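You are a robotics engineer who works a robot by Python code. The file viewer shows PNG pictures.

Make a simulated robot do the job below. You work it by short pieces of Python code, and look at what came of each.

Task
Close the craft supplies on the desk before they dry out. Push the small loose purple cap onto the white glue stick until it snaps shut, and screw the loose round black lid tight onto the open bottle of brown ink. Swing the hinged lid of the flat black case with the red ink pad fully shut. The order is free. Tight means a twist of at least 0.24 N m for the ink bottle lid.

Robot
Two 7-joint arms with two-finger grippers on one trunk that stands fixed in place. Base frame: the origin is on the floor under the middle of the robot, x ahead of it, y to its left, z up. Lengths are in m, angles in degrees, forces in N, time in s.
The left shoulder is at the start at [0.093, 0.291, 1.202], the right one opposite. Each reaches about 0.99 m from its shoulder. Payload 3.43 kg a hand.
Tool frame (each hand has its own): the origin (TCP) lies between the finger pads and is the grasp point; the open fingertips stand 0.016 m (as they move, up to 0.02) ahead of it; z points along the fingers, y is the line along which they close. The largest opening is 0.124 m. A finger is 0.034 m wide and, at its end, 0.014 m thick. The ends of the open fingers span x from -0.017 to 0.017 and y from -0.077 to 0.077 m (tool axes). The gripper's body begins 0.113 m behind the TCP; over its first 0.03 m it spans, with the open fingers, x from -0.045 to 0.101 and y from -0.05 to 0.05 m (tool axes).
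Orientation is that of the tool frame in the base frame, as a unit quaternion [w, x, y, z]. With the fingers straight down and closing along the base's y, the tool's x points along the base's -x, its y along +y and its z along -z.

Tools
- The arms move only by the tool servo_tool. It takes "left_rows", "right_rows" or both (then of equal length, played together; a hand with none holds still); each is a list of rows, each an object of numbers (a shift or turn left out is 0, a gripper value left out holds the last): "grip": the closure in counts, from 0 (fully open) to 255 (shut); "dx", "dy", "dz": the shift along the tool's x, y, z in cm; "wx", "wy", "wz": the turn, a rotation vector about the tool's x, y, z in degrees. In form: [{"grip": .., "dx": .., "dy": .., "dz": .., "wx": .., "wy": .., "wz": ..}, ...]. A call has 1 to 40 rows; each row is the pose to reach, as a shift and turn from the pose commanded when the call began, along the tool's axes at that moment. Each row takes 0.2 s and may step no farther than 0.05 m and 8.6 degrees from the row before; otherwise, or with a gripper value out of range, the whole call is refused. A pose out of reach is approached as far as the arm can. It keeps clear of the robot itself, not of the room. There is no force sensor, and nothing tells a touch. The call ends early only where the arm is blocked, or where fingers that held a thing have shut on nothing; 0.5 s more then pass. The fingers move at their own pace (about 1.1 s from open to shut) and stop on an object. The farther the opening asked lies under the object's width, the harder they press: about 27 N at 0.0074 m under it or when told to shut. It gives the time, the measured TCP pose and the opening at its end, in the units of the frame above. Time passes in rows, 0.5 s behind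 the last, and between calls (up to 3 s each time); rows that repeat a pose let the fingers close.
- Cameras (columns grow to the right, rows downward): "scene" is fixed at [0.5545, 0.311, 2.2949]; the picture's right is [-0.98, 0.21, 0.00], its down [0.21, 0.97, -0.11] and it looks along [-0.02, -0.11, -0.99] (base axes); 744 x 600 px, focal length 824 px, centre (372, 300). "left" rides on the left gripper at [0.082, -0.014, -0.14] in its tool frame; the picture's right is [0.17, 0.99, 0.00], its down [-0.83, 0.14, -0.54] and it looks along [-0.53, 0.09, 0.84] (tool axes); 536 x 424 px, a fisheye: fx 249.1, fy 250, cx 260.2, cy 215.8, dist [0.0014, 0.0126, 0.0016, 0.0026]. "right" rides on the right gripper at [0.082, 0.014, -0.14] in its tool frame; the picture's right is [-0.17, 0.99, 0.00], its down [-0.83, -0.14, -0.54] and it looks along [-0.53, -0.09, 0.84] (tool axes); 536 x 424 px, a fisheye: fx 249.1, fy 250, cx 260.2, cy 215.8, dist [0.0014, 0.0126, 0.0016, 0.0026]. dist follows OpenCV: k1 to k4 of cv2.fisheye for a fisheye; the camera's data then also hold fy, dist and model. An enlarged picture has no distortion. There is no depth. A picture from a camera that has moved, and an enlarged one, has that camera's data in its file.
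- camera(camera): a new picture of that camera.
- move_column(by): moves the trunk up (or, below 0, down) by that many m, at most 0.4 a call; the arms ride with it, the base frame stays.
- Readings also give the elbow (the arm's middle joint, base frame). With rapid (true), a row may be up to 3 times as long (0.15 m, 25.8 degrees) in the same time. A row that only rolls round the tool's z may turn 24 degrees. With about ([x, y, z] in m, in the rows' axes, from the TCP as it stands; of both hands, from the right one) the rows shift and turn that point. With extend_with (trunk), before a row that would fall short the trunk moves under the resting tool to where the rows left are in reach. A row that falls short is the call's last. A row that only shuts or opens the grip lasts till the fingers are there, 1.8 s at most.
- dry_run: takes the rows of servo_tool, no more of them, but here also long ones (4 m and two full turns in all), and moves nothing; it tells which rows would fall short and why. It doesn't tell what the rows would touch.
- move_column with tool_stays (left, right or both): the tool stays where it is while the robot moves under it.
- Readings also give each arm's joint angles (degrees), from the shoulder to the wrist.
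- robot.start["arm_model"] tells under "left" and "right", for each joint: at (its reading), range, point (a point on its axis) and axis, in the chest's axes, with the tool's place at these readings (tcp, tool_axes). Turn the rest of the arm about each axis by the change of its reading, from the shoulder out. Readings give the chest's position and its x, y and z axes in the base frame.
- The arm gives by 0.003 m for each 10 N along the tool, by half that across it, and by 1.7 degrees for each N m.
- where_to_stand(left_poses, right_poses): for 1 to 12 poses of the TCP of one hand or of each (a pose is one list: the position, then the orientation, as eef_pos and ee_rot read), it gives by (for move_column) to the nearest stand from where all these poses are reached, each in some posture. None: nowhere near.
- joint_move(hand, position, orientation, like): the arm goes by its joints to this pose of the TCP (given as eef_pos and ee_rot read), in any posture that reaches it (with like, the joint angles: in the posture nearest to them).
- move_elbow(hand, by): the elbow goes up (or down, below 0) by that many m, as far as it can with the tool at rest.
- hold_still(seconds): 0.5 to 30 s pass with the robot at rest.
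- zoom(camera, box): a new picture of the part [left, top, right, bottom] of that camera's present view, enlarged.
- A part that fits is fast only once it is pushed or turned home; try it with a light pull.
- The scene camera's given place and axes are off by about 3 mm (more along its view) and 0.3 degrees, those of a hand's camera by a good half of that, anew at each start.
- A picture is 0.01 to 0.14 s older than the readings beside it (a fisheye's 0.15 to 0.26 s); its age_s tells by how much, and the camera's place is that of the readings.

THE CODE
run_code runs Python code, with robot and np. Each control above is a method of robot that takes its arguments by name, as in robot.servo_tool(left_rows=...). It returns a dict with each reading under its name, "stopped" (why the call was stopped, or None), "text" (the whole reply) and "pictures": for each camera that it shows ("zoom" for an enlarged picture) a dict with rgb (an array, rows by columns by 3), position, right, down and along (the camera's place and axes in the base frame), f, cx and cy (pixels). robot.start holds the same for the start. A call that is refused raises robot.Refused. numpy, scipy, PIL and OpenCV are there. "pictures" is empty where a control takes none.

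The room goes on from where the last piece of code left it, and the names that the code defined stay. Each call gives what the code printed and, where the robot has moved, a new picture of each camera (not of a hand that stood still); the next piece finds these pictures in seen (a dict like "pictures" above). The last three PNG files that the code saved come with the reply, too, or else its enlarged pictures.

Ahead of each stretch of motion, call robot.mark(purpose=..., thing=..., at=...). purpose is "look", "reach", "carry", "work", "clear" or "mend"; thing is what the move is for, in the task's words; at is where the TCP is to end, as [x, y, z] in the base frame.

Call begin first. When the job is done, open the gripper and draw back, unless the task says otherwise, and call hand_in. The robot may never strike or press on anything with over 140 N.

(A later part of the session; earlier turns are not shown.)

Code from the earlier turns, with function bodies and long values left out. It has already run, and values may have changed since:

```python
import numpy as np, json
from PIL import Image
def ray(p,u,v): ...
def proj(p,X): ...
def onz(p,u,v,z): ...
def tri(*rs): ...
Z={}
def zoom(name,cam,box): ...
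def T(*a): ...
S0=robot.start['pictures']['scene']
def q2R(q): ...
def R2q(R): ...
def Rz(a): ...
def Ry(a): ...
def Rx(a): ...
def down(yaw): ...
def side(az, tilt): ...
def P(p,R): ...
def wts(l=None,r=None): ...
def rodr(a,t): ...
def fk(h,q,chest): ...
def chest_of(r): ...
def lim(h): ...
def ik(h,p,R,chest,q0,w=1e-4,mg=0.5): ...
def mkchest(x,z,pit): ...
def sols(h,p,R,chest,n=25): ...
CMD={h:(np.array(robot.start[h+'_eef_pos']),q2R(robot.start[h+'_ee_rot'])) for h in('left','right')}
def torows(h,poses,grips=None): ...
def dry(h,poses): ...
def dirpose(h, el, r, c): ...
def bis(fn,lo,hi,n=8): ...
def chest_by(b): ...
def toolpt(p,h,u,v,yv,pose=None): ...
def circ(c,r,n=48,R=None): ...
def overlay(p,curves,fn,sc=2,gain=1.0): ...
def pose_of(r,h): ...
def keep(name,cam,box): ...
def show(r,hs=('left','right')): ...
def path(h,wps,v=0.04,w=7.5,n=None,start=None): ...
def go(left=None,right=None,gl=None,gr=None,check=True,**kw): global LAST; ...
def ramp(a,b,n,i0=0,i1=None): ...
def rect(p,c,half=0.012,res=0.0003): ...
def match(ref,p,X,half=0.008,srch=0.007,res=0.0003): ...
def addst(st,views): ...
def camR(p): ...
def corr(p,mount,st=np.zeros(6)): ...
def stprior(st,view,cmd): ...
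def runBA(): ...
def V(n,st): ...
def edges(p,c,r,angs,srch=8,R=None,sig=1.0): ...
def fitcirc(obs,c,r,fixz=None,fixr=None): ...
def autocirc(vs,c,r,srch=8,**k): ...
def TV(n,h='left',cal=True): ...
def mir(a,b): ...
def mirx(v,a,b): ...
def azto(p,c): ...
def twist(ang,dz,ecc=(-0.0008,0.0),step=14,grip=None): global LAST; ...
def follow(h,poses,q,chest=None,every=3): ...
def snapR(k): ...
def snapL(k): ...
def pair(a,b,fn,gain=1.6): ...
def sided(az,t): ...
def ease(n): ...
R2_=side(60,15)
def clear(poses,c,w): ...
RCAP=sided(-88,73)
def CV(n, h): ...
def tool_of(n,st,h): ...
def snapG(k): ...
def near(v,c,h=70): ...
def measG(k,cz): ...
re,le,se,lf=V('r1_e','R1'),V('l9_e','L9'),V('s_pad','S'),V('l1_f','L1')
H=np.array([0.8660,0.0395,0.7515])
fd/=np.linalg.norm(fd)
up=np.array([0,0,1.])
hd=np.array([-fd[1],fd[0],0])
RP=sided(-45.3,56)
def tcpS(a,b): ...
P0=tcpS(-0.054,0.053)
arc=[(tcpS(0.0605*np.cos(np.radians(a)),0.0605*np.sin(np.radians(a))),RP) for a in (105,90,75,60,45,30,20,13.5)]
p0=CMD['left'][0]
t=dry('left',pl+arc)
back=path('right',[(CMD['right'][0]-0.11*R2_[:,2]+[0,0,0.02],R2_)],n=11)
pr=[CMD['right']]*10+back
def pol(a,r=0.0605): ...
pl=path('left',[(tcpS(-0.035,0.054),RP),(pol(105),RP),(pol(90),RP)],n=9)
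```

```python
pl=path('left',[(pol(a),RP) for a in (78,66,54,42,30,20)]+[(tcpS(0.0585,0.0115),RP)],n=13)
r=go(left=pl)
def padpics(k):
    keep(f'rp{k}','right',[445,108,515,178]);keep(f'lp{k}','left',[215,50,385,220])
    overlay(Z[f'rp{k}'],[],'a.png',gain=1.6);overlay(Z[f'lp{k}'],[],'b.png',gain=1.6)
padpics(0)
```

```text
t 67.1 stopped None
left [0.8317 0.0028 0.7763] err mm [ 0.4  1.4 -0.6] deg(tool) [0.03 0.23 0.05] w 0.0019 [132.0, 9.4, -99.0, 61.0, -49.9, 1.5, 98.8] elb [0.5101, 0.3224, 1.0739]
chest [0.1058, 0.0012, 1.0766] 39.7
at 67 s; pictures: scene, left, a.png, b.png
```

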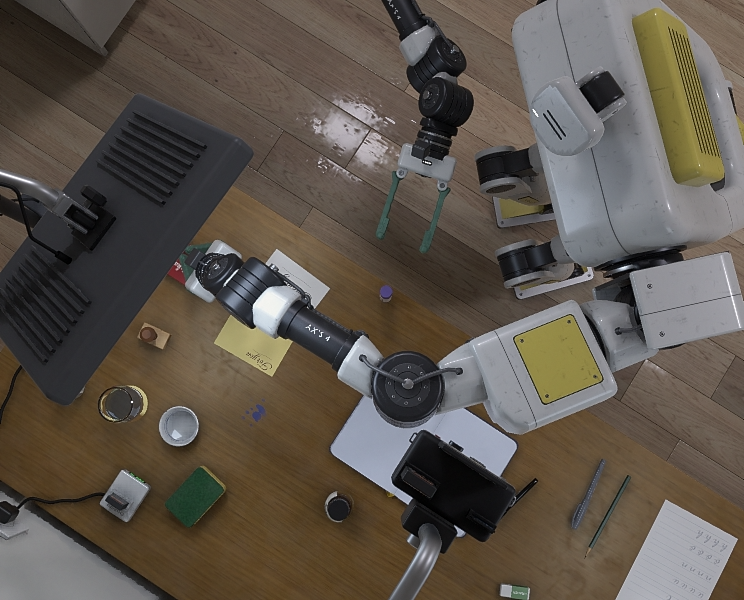

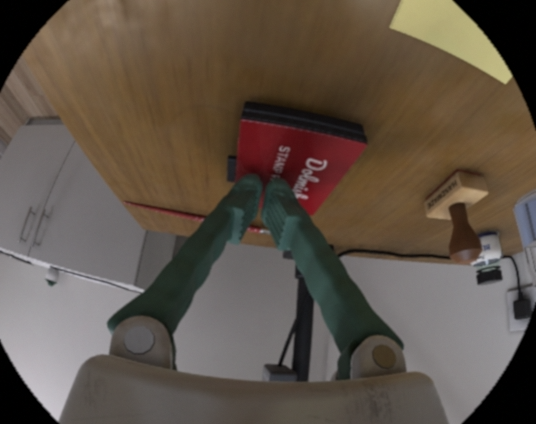

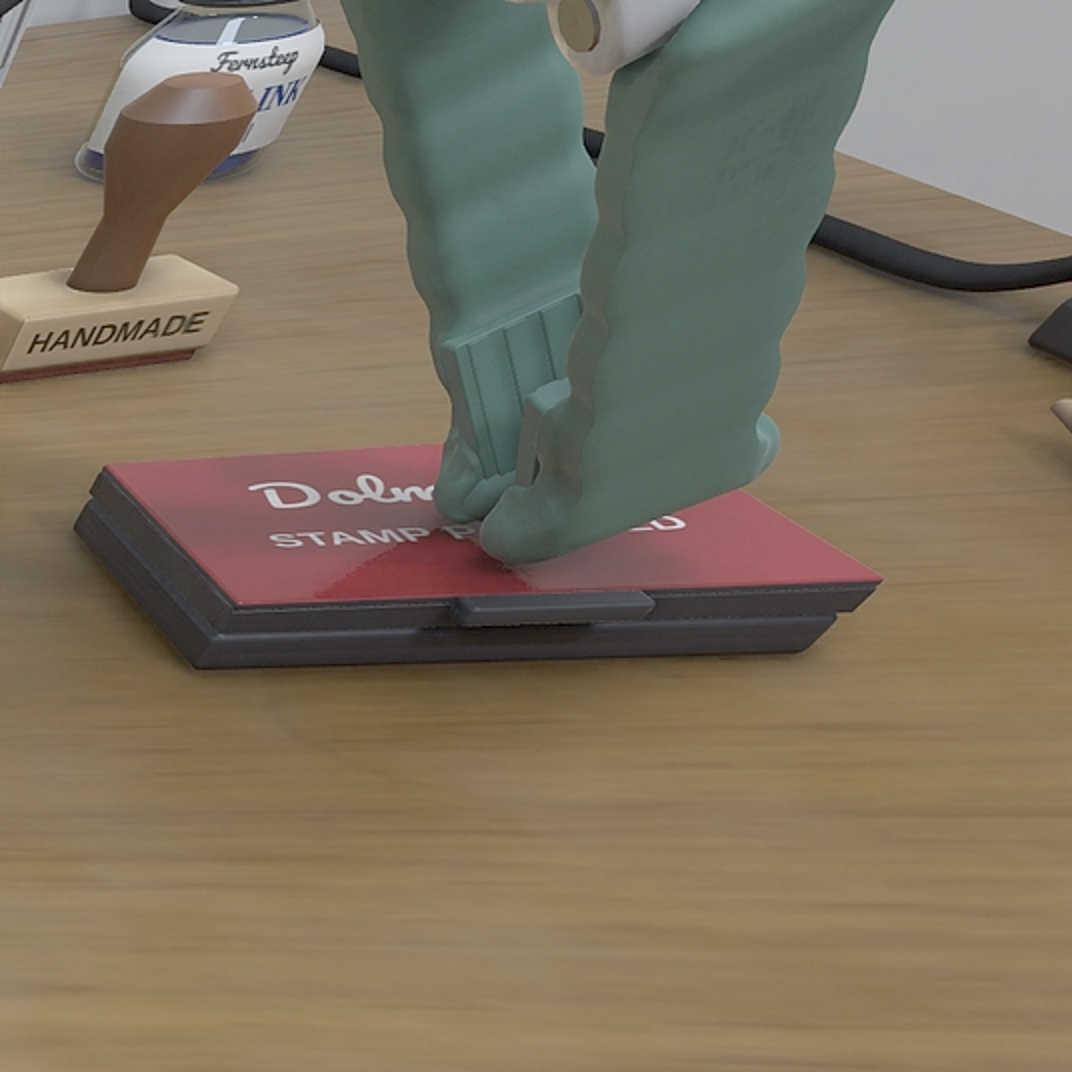

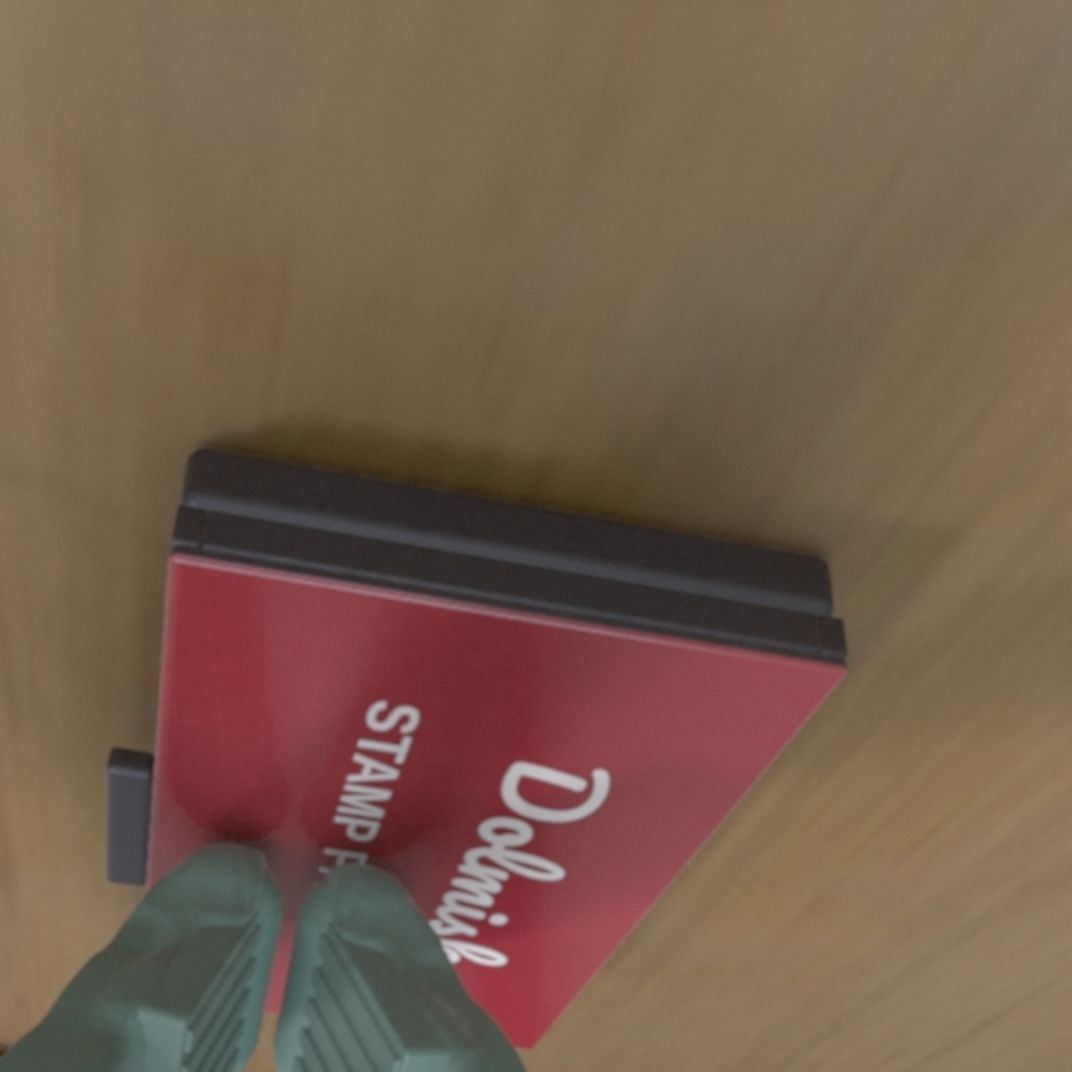

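```python
robot.mark(purpose='work',thing='press the lid of the ink pad case fully shut',at=[float(a) for a in tcpS(0.0585,0.0065)])
r=go(left=path('left',[(tcpS(0.0585,0.0062)+0.0006*hd,RP)],n=5))
padpics(1);pair('rp0','rp1','a.png');pair('lp0','lp1','b.png')
```

```text
t 68.5 stopped None
left [0.8333 0.0006 0.7752] err mm [ 1.6 -0.3  3.6] deg(tool) [-0.12 -0.2   0.14] w 0.0 [131.7, 9.6, -98.9, 61.4, -49.5, 0.9, 98.7] elb [0.5067, 0.3237, 1.0724]
chest [0.107, -0.0, 1.0769] 39.7
at 69 s; pictures: scene, a.png, b.png
```

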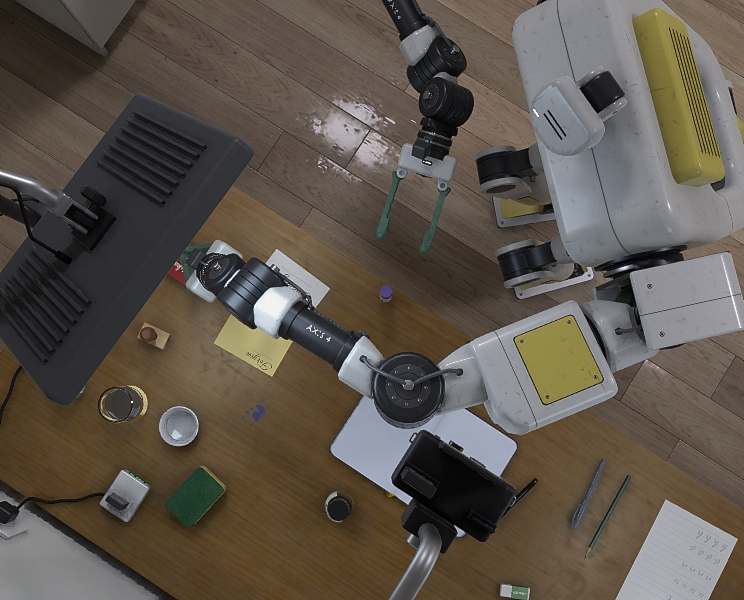

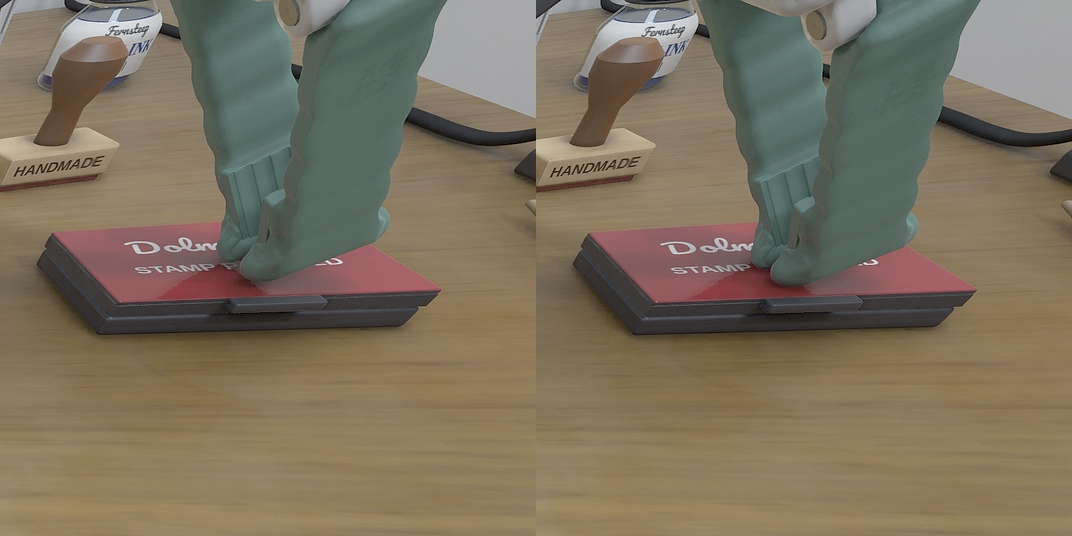

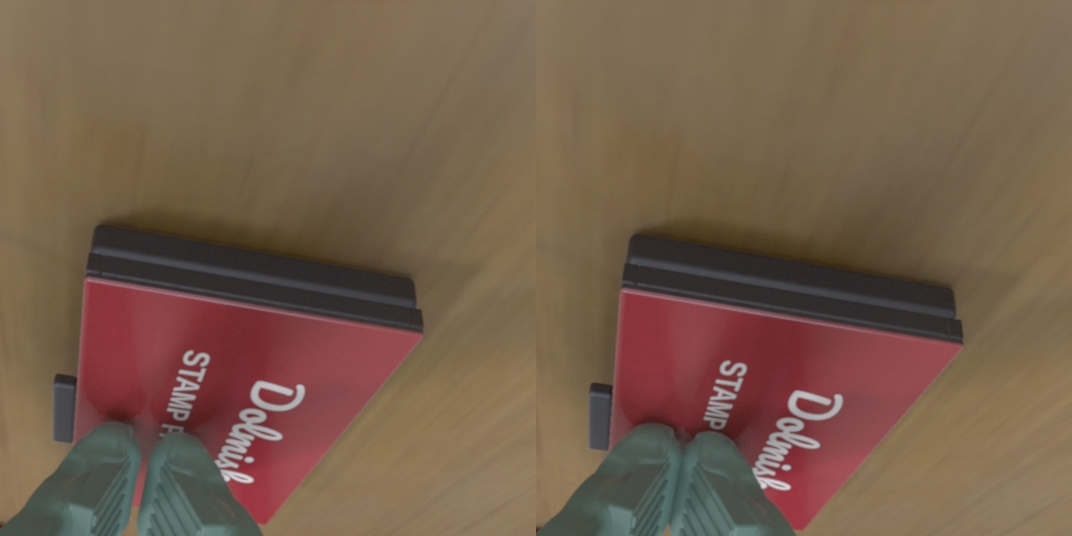

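```python
p0=CMD['left'][0];END=np.array([0.745,0.10,0.905])
robot.mark(purpose='clear',thing='ink pad case',at=[float(a) for a in END])
pl=path('left',[(p0+[-0.008,0.008,0.035],RP),(END,RP)],n=10)
r=go(left=pl,right=[CMD['right']]*10,gl=ramp(250,0,10,2,9),gr=ramp(120,0,10,2,9))
keep('rp2','right',[445,108,515,178]);keep('rf1','right',[215,105,305,195]);keep('rf2','right',[222,55,262,95])
pair('rp1','rp2','a.png');pair('rf1','rf2','b.png',1.3)
s1=robot.camera(camera='scene')['pictures']['scene']['rgb']
Image.fromarray(np.hstack([S0['rgb'],s1])).save('c.png')
```

```text
t 70.9 stopped None
left [0.7451 0.0991 0.9048] err mm [ 0.1 -0.9 -0.2] deg(tool) [-0.07  0.11 -0.14] w 0.1239 [143.8, 30.0, -92.2, 92.3, -62.3, 1.4, 110.3] elb [0.457, 0.4548, 1.1465]
right [0.441  0.0519 0.8194] err mm [ 0.3 -0.3  1.5] deg(tool) [0.08 0.   0.02] w 0.1236 [99.7, 35.8, -110.9, 142.0, 31.4, -44.5, -140.1] elb [0.3984, -0.4913, 0.8908]
chest [0.1076, 0.0002, 1.0763] 39.7
at 71 s; pictures: scene, right, left, a.png, b.png, c.png
```

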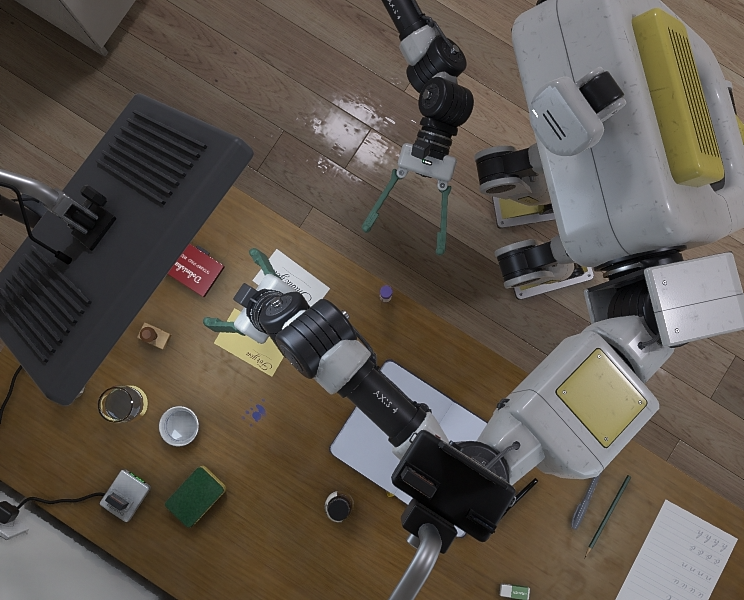

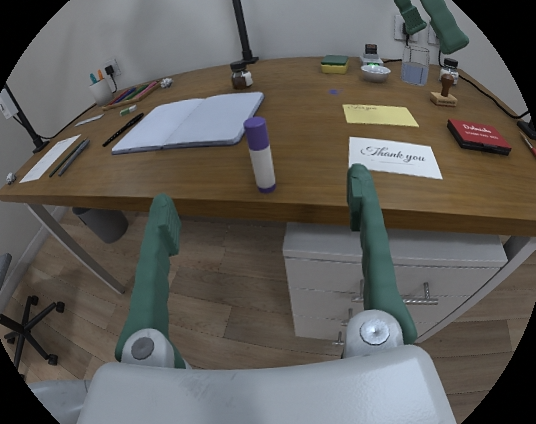

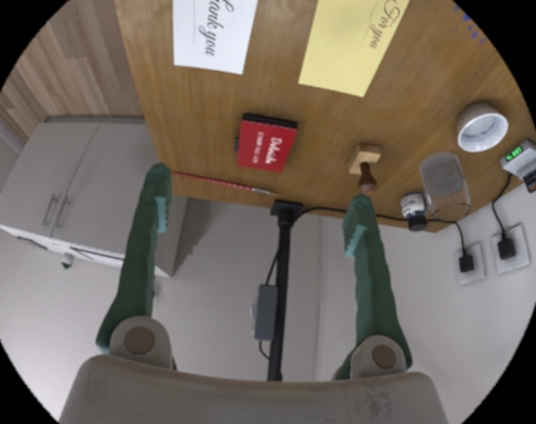

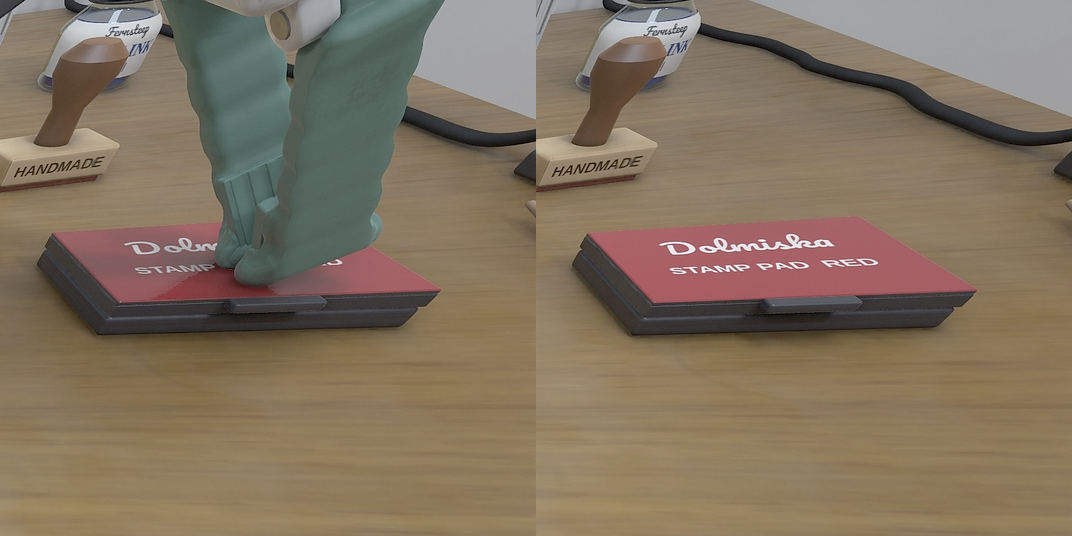

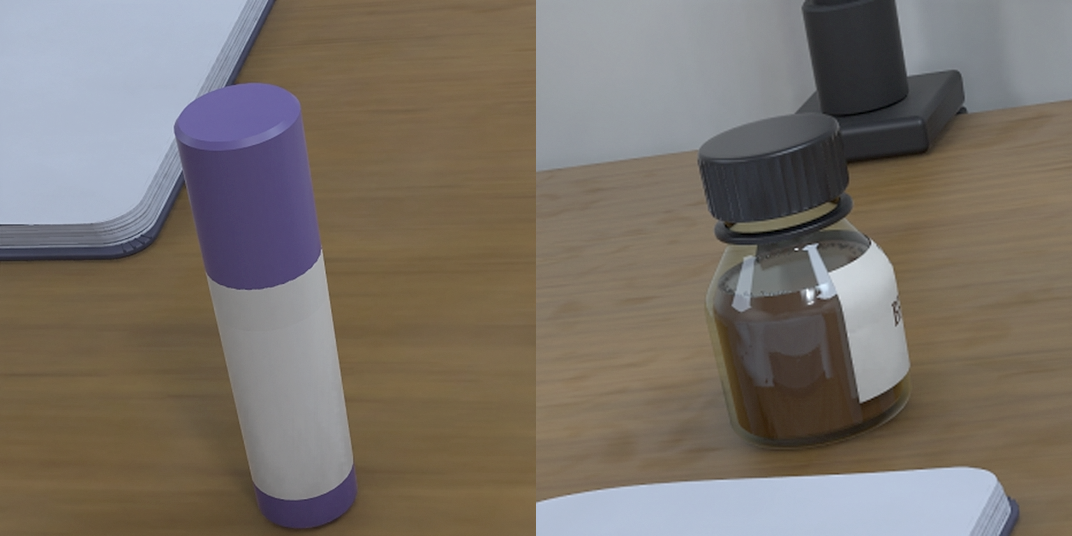

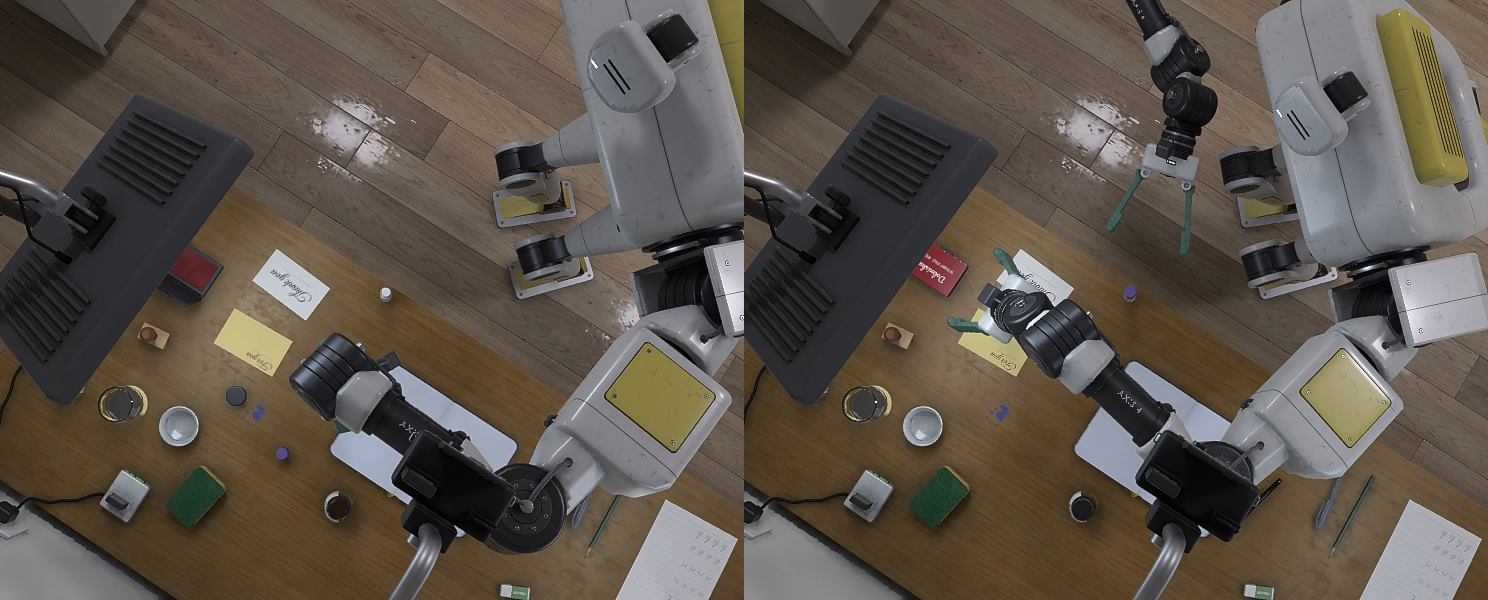

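Request:
hand_in()

```text
Handed in.
```

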